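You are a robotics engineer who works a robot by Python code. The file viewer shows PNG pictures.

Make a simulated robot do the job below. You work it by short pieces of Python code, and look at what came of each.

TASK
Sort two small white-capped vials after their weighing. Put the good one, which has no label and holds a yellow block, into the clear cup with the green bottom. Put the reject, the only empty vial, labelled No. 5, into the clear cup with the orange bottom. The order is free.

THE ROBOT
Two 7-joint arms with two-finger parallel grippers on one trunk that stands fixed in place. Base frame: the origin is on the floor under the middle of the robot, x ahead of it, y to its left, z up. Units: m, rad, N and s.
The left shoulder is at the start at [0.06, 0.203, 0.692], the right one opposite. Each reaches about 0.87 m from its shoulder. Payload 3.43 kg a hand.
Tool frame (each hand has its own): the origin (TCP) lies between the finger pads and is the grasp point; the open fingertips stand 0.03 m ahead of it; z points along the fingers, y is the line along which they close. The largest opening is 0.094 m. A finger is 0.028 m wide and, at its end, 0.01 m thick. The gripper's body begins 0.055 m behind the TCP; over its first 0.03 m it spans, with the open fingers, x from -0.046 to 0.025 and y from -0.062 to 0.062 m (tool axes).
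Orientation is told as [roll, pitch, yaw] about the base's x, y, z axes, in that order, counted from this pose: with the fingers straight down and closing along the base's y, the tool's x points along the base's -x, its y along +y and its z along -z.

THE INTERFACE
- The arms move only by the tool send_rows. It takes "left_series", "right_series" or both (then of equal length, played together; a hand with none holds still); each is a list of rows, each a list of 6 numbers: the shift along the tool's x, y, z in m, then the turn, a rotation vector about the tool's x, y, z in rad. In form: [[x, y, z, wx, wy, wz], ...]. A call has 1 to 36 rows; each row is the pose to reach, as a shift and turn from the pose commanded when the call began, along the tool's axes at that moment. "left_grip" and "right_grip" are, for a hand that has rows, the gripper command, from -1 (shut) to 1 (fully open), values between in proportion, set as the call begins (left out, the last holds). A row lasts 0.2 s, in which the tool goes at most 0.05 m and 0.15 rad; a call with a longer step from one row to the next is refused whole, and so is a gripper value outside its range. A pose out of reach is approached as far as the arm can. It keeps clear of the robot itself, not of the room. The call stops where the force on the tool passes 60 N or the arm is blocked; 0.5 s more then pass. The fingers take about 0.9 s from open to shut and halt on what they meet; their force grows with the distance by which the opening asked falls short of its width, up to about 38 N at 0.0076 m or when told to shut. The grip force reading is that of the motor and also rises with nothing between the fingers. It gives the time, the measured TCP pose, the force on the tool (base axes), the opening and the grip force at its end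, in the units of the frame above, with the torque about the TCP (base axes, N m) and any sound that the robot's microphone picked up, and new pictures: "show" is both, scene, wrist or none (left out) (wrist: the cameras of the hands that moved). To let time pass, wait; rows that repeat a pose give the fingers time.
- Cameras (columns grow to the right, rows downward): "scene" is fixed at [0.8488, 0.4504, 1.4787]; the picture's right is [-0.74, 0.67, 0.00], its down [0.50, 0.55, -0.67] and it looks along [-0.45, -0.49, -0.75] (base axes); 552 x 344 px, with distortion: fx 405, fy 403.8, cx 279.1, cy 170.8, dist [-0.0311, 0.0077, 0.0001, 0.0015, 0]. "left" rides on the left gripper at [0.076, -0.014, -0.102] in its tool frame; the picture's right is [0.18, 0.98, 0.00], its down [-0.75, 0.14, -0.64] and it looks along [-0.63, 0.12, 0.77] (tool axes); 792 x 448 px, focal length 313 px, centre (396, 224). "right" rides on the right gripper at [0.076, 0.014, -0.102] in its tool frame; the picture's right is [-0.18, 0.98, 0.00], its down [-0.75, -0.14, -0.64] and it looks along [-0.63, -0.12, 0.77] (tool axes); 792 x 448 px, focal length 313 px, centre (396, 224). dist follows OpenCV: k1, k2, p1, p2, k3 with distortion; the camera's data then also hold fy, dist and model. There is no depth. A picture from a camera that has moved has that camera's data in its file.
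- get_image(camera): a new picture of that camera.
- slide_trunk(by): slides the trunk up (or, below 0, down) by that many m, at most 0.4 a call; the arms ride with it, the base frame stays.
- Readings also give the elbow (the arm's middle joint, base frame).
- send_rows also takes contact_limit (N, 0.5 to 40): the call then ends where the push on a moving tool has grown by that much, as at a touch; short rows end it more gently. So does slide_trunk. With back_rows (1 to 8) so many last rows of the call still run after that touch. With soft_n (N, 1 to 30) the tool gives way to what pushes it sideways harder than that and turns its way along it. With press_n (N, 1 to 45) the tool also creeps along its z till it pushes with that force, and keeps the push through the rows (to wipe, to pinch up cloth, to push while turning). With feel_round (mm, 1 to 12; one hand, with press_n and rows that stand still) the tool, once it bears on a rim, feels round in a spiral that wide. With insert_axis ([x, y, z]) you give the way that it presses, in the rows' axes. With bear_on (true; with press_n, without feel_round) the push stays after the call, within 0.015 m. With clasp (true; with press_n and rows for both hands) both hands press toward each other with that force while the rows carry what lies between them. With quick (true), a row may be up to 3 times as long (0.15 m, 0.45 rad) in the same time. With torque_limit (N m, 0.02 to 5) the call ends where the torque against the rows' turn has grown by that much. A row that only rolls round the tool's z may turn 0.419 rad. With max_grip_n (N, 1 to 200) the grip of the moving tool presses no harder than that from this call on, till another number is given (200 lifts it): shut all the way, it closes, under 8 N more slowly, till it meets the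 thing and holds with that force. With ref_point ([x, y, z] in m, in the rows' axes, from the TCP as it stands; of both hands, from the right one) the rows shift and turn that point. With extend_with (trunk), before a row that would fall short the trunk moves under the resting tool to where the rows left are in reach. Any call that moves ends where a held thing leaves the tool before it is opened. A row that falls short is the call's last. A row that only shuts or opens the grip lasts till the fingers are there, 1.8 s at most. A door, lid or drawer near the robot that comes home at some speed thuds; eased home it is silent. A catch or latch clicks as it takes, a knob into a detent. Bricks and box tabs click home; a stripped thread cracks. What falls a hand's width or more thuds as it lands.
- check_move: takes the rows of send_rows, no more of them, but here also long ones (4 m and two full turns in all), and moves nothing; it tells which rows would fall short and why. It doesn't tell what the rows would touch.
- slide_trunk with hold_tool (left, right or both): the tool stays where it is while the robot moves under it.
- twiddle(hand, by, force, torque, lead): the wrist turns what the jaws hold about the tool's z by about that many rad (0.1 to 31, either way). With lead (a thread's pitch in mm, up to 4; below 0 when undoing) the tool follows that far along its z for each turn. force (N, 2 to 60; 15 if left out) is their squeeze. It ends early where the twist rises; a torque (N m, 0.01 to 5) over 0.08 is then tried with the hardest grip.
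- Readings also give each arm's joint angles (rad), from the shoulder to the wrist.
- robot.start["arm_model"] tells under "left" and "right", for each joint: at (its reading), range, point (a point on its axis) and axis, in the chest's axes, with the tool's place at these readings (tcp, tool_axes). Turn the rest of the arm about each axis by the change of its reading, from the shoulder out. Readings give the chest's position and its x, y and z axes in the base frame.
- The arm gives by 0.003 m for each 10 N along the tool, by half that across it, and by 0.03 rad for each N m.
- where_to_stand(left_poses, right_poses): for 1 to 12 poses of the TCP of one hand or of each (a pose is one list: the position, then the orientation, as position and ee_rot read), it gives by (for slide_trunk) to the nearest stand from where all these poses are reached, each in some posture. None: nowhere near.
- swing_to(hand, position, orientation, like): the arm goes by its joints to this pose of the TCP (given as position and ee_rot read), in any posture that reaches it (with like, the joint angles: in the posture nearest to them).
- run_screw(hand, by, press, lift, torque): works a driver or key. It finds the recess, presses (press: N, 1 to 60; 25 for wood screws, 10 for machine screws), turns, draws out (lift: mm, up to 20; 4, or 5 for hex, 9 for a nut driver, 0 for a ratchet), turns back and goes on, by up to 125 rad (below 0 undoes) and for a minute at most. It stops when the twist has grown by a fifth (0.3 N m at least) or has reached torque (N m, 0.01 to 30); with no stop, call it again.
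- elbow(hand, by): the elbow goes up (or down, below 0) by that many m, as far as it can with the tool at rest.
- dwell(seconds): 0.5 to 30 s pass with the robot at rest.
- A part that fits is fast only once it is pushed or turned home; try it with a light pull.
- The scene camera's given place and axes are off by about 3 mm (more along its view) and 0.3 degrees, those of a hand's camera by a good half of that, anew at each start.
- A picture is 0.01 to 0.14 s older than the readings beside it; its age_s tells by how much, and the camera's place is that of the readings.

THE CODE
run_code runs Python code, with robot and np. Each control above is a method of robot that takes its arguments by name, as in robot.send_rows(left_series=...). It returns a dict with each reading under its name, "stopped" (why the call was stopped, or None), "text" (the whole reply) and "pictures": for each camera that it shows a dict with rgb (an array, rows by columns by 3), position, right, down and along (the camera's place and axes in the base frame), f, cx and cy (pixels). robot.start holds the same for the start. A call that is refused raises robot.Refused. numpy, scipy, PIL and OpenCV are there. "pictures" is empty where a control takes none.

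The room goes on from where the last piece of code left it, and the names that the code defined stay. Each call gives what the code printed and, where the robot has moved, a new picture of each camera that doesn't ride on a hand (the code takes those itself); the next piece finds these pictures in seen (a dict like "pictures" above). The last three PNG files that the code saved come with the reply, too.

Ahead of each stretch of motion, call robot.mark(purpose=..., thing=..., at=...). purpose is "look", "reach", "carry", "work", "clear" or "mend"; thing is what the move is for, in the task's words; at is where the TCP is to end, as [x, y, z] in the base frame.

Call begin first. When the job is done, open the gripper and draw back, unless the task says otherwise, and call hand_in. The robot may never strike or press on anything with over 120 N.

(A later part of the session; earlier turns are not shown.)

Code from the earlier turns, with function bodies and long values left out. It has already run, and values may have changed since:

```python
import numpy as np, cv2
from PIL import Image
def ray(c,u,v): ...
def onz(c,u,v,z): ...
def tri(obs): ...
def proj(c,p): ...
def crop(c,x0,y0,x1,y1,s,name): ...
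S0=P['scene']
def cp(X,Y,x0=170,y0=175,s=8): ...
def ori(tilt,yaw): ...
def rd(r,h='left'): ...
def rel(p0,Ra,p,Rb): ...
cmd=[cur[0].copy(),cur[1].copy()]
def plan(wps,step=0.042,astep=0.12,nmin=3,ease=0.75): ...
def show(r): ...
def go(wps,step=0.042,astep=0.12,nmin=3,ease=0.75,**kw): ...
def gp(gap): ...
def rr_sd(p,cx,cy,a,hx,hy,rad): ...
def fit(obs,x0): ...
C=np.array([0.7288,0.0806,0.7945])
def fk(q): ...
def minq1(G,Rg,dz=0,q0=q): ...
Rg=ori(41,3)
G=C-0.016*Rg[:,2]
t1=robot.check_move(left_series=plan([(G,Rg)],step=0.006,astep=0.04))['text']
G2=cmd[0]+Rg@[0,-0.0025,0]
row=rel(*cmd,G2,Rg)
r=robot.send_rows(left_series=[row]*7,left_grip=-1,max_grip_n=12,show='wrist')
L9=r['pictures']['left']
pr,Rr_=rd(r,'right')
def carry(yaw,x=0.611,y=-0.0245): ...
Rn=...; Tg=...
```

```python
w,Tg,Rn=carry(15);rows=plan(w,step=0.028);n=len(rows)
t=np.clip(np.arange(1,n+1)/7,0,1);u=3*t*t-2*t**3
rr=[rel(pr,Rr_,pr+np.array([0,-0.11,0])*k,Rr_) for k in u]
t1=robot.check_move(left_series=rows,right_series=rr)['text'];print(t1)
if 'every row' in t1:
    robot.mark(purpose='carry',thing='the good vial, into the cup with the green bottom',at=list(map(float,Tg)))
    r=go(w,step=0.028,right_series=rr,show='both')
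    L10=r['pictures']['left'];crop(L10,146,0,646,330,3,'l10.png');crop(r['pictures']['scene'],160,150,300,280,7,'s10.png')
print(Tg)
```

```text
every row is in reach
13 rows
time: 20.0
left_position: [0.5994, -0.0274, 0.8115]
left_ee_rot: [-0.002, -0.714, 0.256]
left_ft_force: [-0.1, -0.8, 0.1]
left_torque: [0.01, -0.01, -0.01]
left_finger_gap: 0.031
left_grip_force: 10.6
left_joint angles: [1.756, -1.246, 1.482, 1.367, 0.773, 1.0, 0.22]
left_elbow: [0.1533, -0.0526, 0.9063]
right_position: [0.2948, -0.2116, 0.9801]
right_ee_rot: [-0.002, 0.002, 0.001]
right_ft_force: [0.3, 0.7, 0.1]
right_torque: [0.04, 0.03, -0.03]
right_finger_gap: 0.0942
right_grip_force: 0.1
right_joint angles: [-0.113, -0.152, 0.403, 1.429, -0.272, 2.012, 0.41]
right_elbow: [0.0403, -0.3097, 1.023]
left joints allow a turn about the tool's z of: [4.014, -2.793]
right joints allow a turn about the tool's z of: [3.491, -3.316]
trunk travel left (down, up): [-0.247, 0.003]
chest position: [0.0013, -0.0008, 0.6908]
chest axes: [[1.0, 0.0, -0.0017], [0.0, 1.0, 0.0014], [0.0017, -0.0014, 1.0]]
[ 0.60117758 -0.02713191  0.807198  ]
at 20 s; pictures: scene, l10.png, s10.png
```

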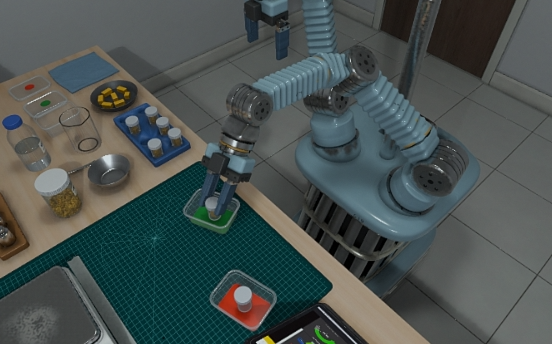

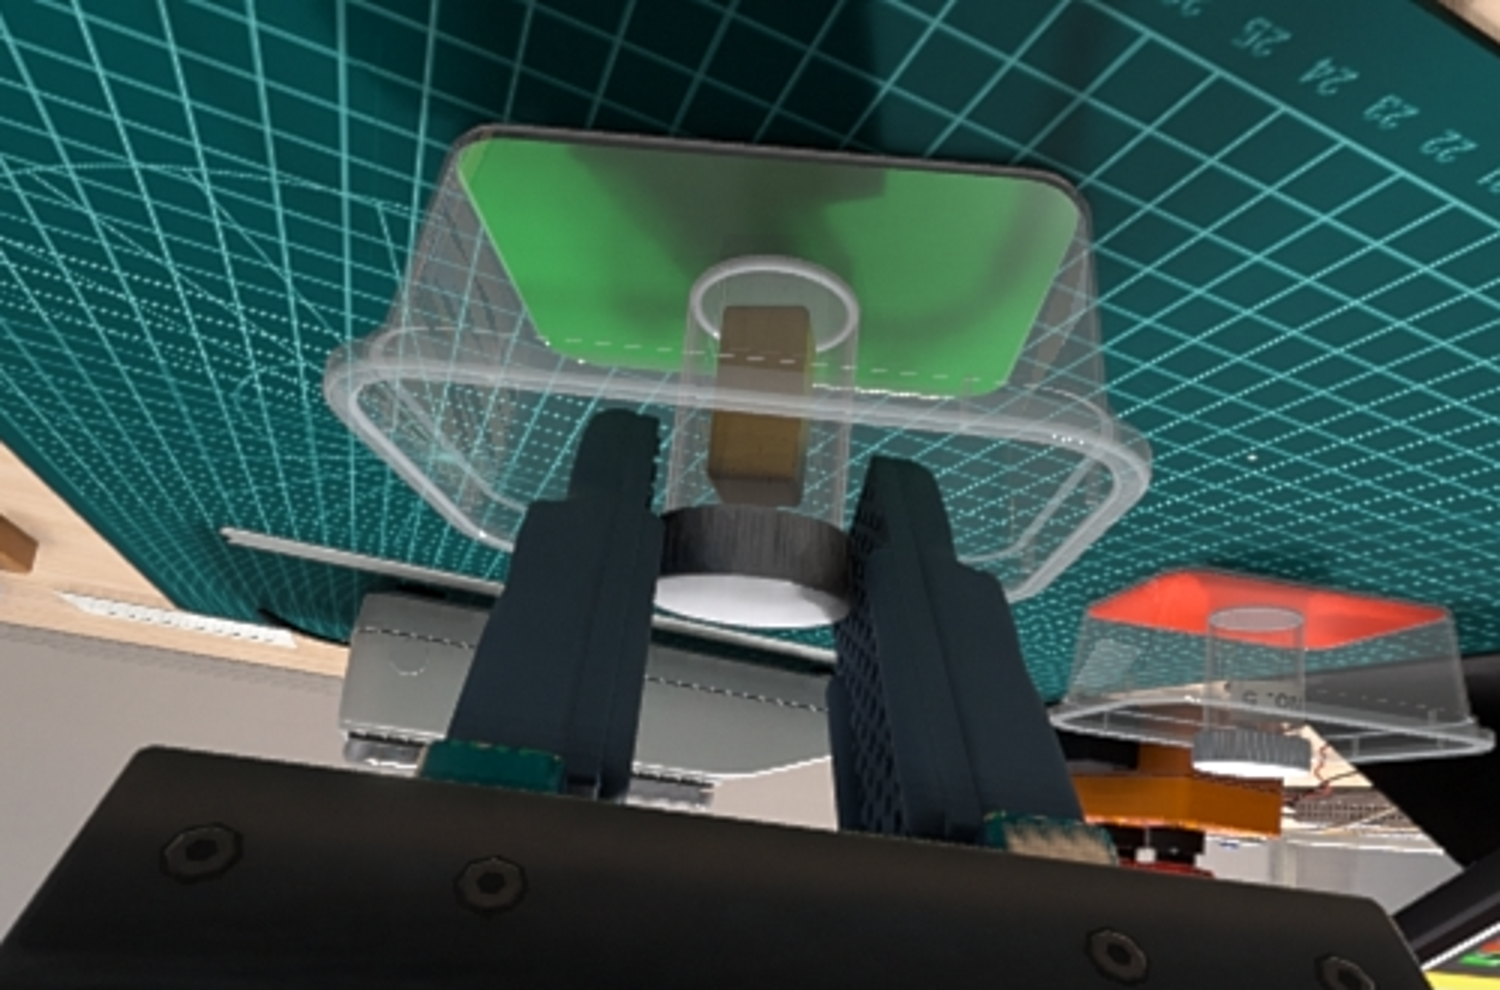

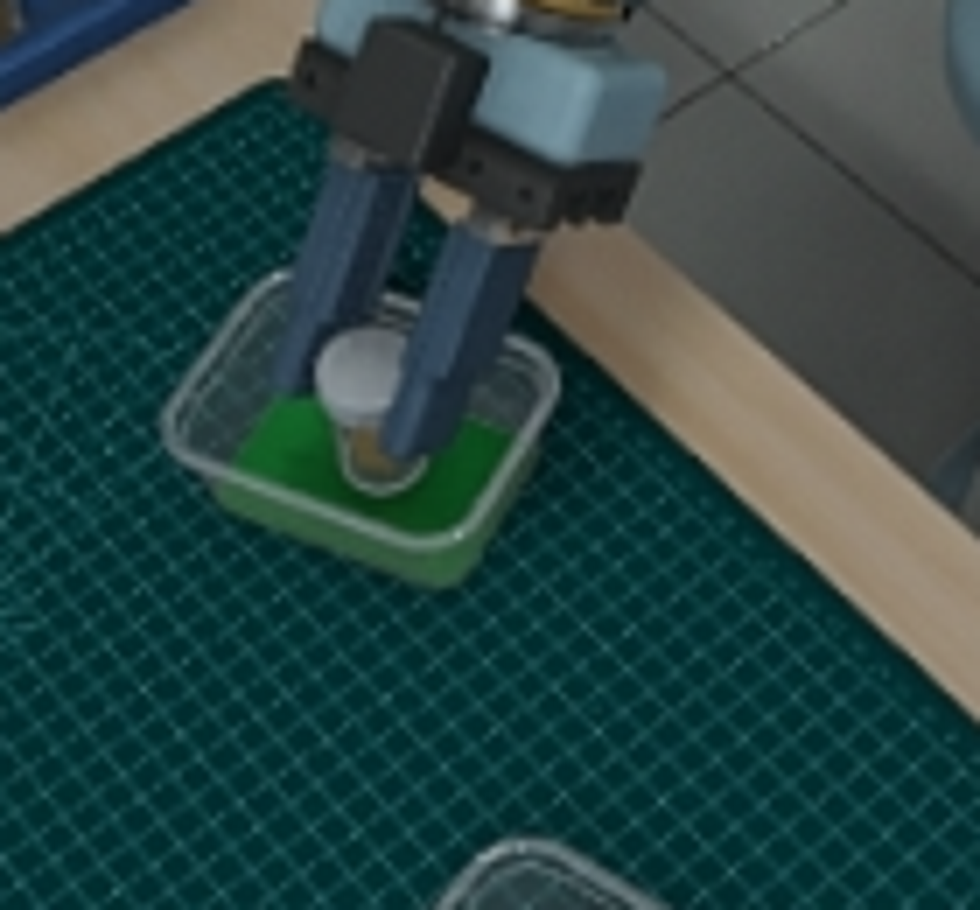

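```python
r=go([(cmd[0]+[0,0,-0.0065],Rn)],step=0.003,ease=0.0,contact_limit=3,show='wrist')
L11=r['pictures']['left'];crop(L11,146,0,646,330,3,'l11.png')
```

```text
3 rows
time: 21.3
left_position: [0.6005, -0.0265, 0.8087]
left_ee_rot: [-0.002, -0.714, 0.256]
left_ft_force: [-0.4, 0.3, 1.4]
left_torque: [0.02, 0.03, -0.02]
left_finger_gap: 0.031
left_grip_force: 10.9
left_joint angles: [1.758, -1.25, 1.485, 1.372, 0.777, 0.993, 0.218]
left_elbow: [0.1579, -0.0512, 0.9024]
right_position: [0.2949, -0.2115, 0.98]
right_ee_rot: [-0.002, 0.002, 0.001]
right_ft_force: [0.3, -0.2, -0.4]
right_torque: [-0.05, 0.03, 0.02]
right_finger_gap: 0.0942
right_grip_force: 0.1
right_joint angles: [-0.113, -0.152, 0.403, 1.429, -0.272, 2.012, 0.41]
right_elbow: [0.0401, -0.3081, 1.0225]
left joints allow a turn about the tool's z of: [4.014, -2.793]
trunk travel left (down, up): [-0.247, 0.003]
chest position: [0.0013, -0.0008, 0.6907]
chest axes: [[1.0, 0.0, -0.0016], [0.0, 1.0, 0.0014], [0.0016, -0.0014, 1.0]]
stopped in row 3 (left hand): the force on the tool changed by as much as was asked; the commanded pose now lies on the row's line, as far along as the tool got
at 21 s; pictures: scene, l11.png
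```

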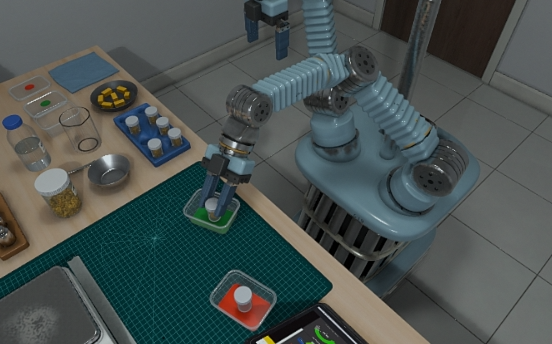

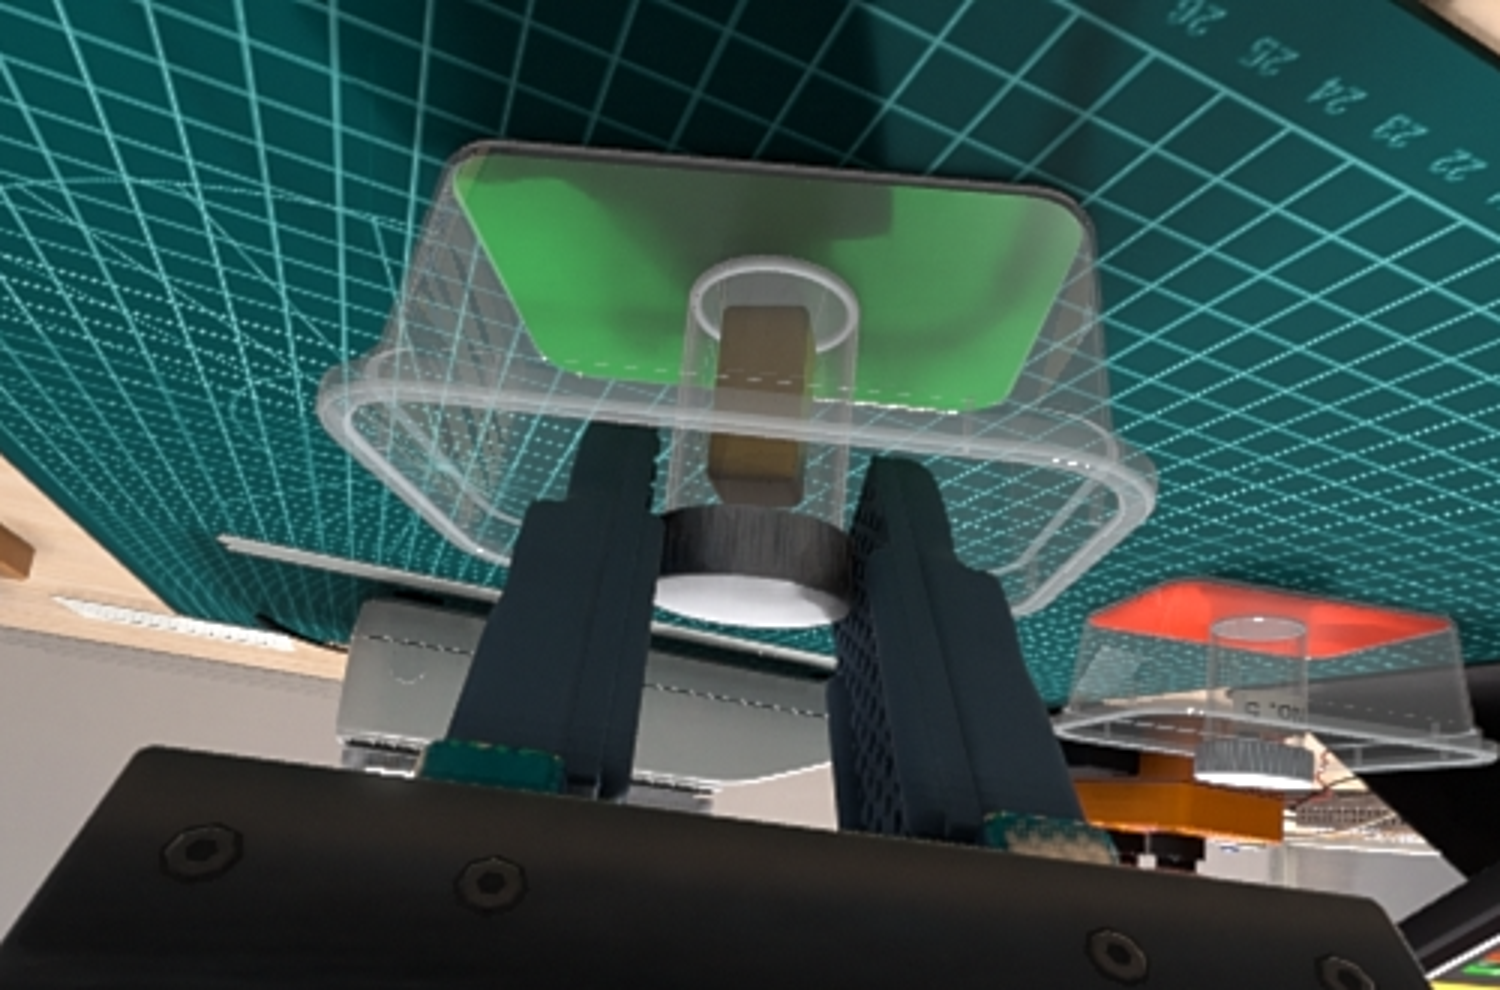

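```python
p=cmd[0].copy();end=np.array([0.53,0.03,0.93])
w1=[(p+[-0.014,-0.004,0.052],Rn)];w2=[(end,ori(35,0))]
t1=robot.check_move(left_series=plan(w1+w2,step=0.03))['text'];print(t1)
robot.mark(purpose='clear',thing='the good vial',at=list(map(float,end)))
r=robot.send_rows(left_series=[[0]*6],left_grip=gp(0.050));show(r)
if 'every row' in t1 and r['left_finger_gap']>0.046:
    r=go(w1,step=0.022)
    r=go(w2,step=0.035,left_grip=1,show='both')
    L12=r['pictures']['left'];crop(L12,0,0,792,448,2,'l12.png');S12=r['pictures']['scene']
    crop(S12,170,175,290,335,6,'s12.png')
    Image.fromarray(np.hstack([S0['rgb'],S12['rgb']])).resize((1656,516),Image.BICUBIC).save('cmp.png')
```

```text
every row is in reach
{'stopped': None, 'time': 21.9, 'left_position': [0.6001, -0.0279, 0.8085], 'left_ee_rot': [0.0, -0.714, 0.254], 'left_ft_force': [-0.3, 0.4, 0.7], 'left_finger_gap': 0.0499, 'left_grip_force': 0.1, 'left_joint angles': [1.758, -1.251, 1.487, 1.372, 0.777, 0.993, 0.218], 'left_elbow': [0.1558, -0.0532, 0.901]}
4 rows
time: 23.2
left_position: [0.5872, -0.0314, 0.8608]
left_ee_rot: [0.002, -0.715, 0.262]
left_ft_force: [0.0, 0.3, 0.9]
left_torque: [0.02, 0.03, 0.03]
left_finger_gap: 0.0499
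left_grip_force: 0.0
left_joint angles: [1.756, -1.203, 1.431, 1.25, 0.717, 1.126, 0.265]
left_elbow: [0.156, -0.0417, 0.918]
right_position: [0.2949, -0.2115, 0.98]
right_ee_rot: [-0.002, 0.002, 0.001]
right_ft_force: [-0.2, 0.7, -0.1]
right_torque: [-0.01, 0.04, -0.01]
right_finger_gap: 0.0942
right_grip_force: 0.1
right_joint angles: [-0.113, -0.152, 0.403, 1.429, -0.272, 2.012, 0.41]
right_elbow: [0.0403, -0.3111, 1.0197]
left joints allow a turn about the tool's z of: [4.014, -2.793]
trunk travel left (down, up): [-0.247, 0.003]
chest position: [0.0013, -0.0007, 0.6908]
chest axes: [[1.0, 0.0, -0.0016], [0.0, 1.0, 0.0014], [0.0016, -0.0014, 1.0]]
4 rows
time: 24.4
left_position: [0.5287, 0.0297, 0.9295]
left_ee_rot: [0.003, -0.618, -0.004]
left_ft_force: [0.3, 0.5, 0.7]
left_torque: [0.03, 0.0, 0.0]
left_finger_gap: 0.0939
left_grip_force: 0.0
left_joint angles: [1.625, -0.913, 1.395, 1.344, 0.628, 1.22, -0.084]
left_elbow: [0.1126, 0.027, 0.9837]
right_position: [0.2948, -0.2115, 0.98]
right_ee_rot: [0.0, 0.002, 0.001]
right_ft_force: [0.4, -0.4, -0.1]
right_torque: [0.0, -0.01, 0.01]
right_finger_gap: 0.0942
right_grip_force: 0.1
right_joint angles: [-0.112, -0.152, 0.401, 1.429, -0.272, 2.012, 0.408]
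right_elbow: [0.0403, -0.3111, 1.0197]
left joints allow a turn about the tool's z of: [3.491, -3.316]
trunk travel left (down, up): [-0.247, 0.003]
chest position: [0.0011, -0.0005, 0.6907]
chest axes: [[1.0, -0.0001, -0.0013], [0.0001, 1.0, 0.0009], [0.0013, -0.0009, 1.0]]
at 24 s; pictures: scene, l12.png, s12.png, cmp.png
```

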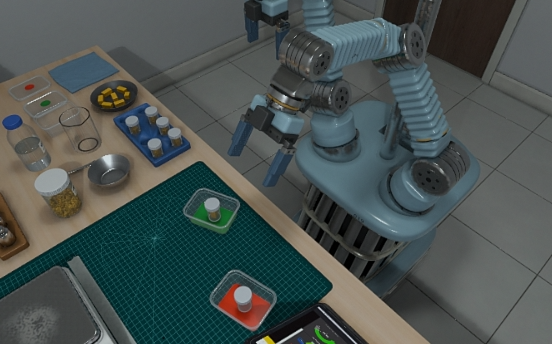

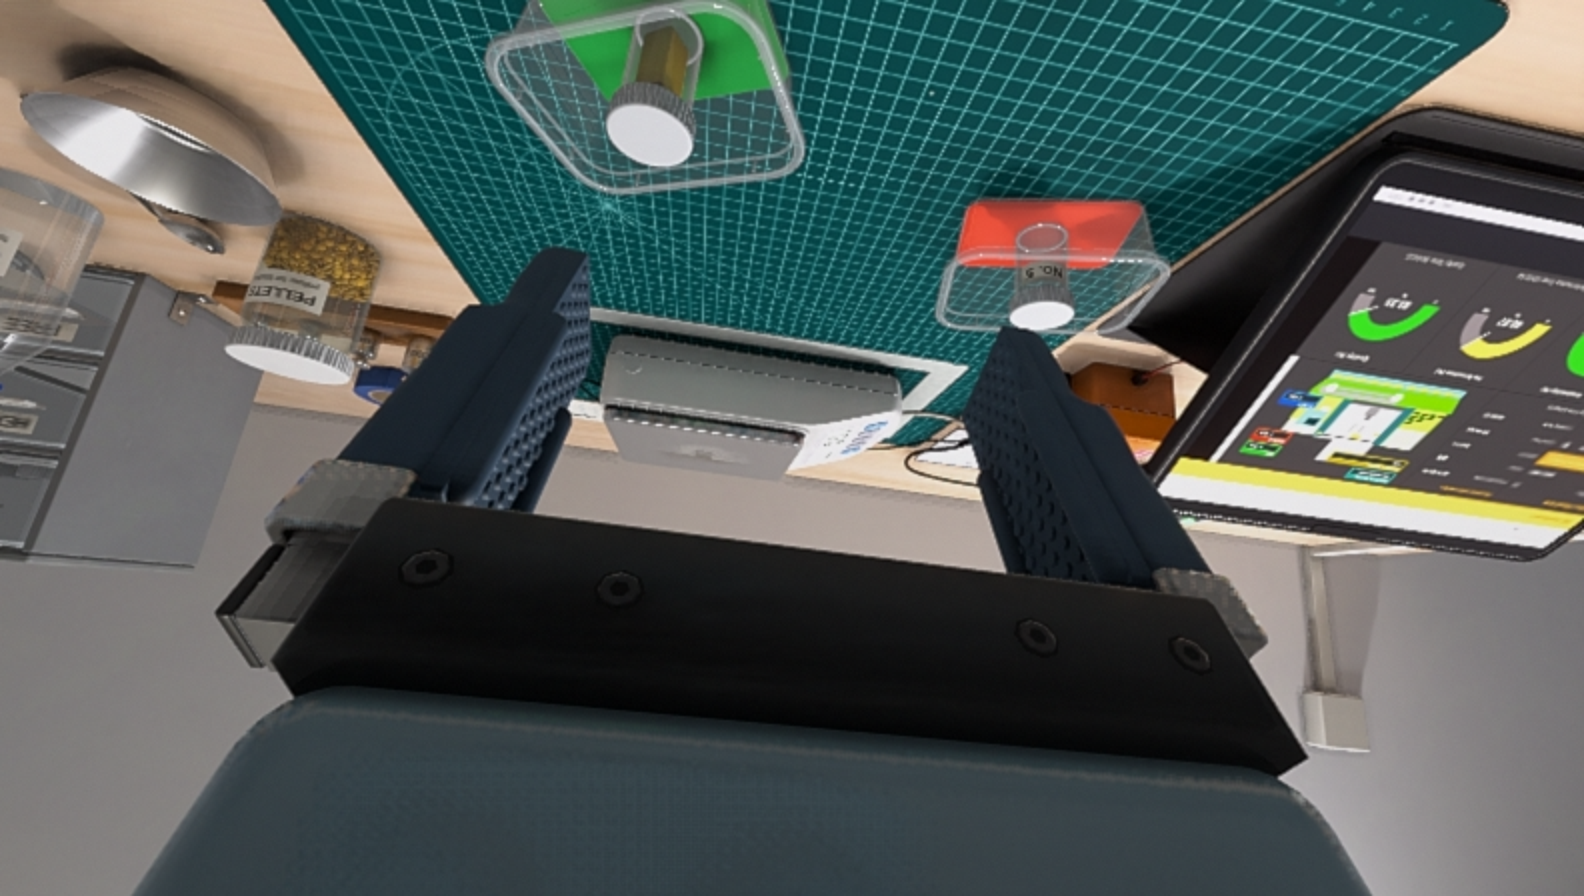

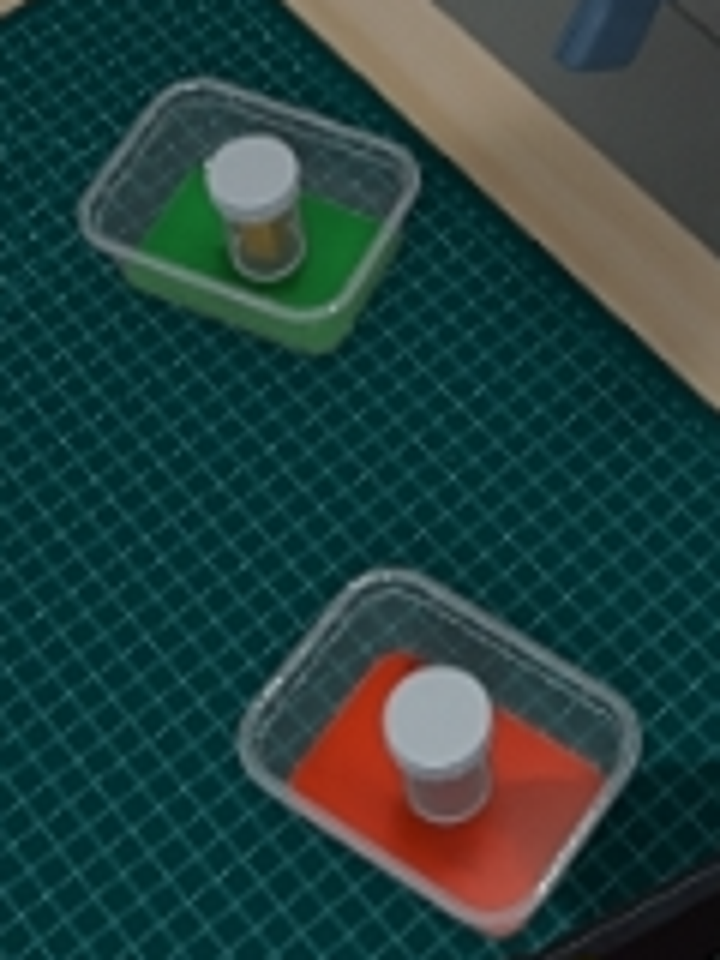

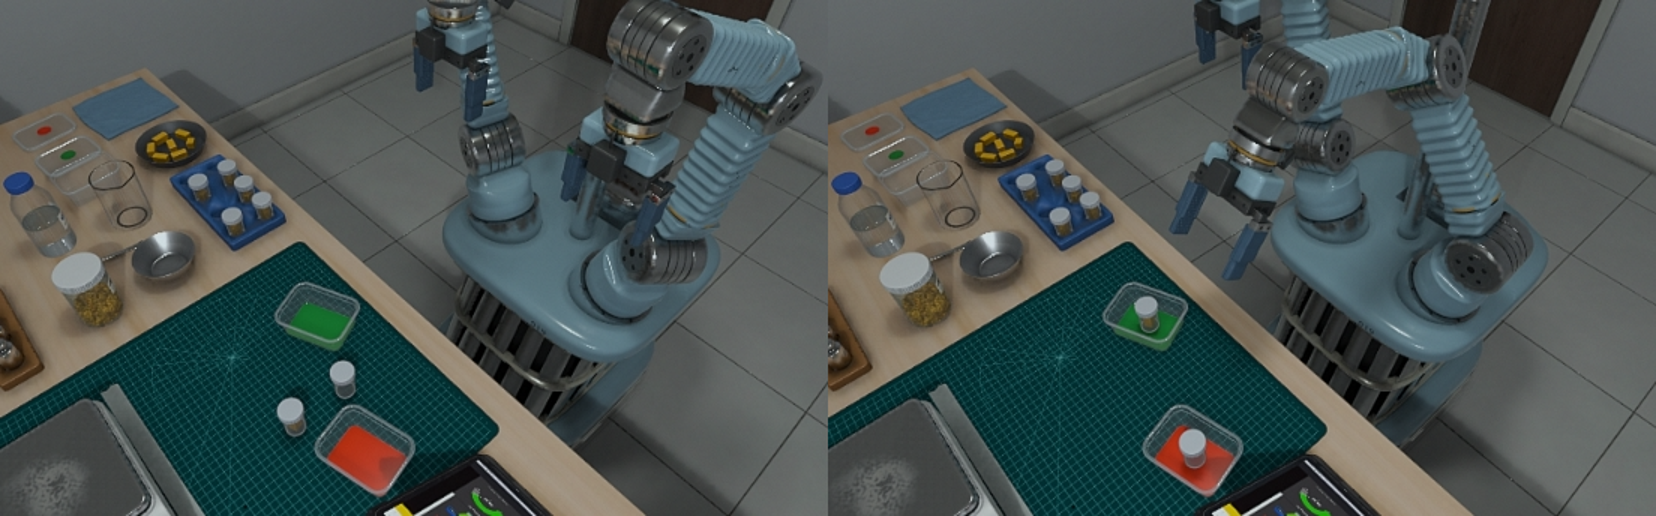

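Request:
hand_in()

```text
Handed in.
```

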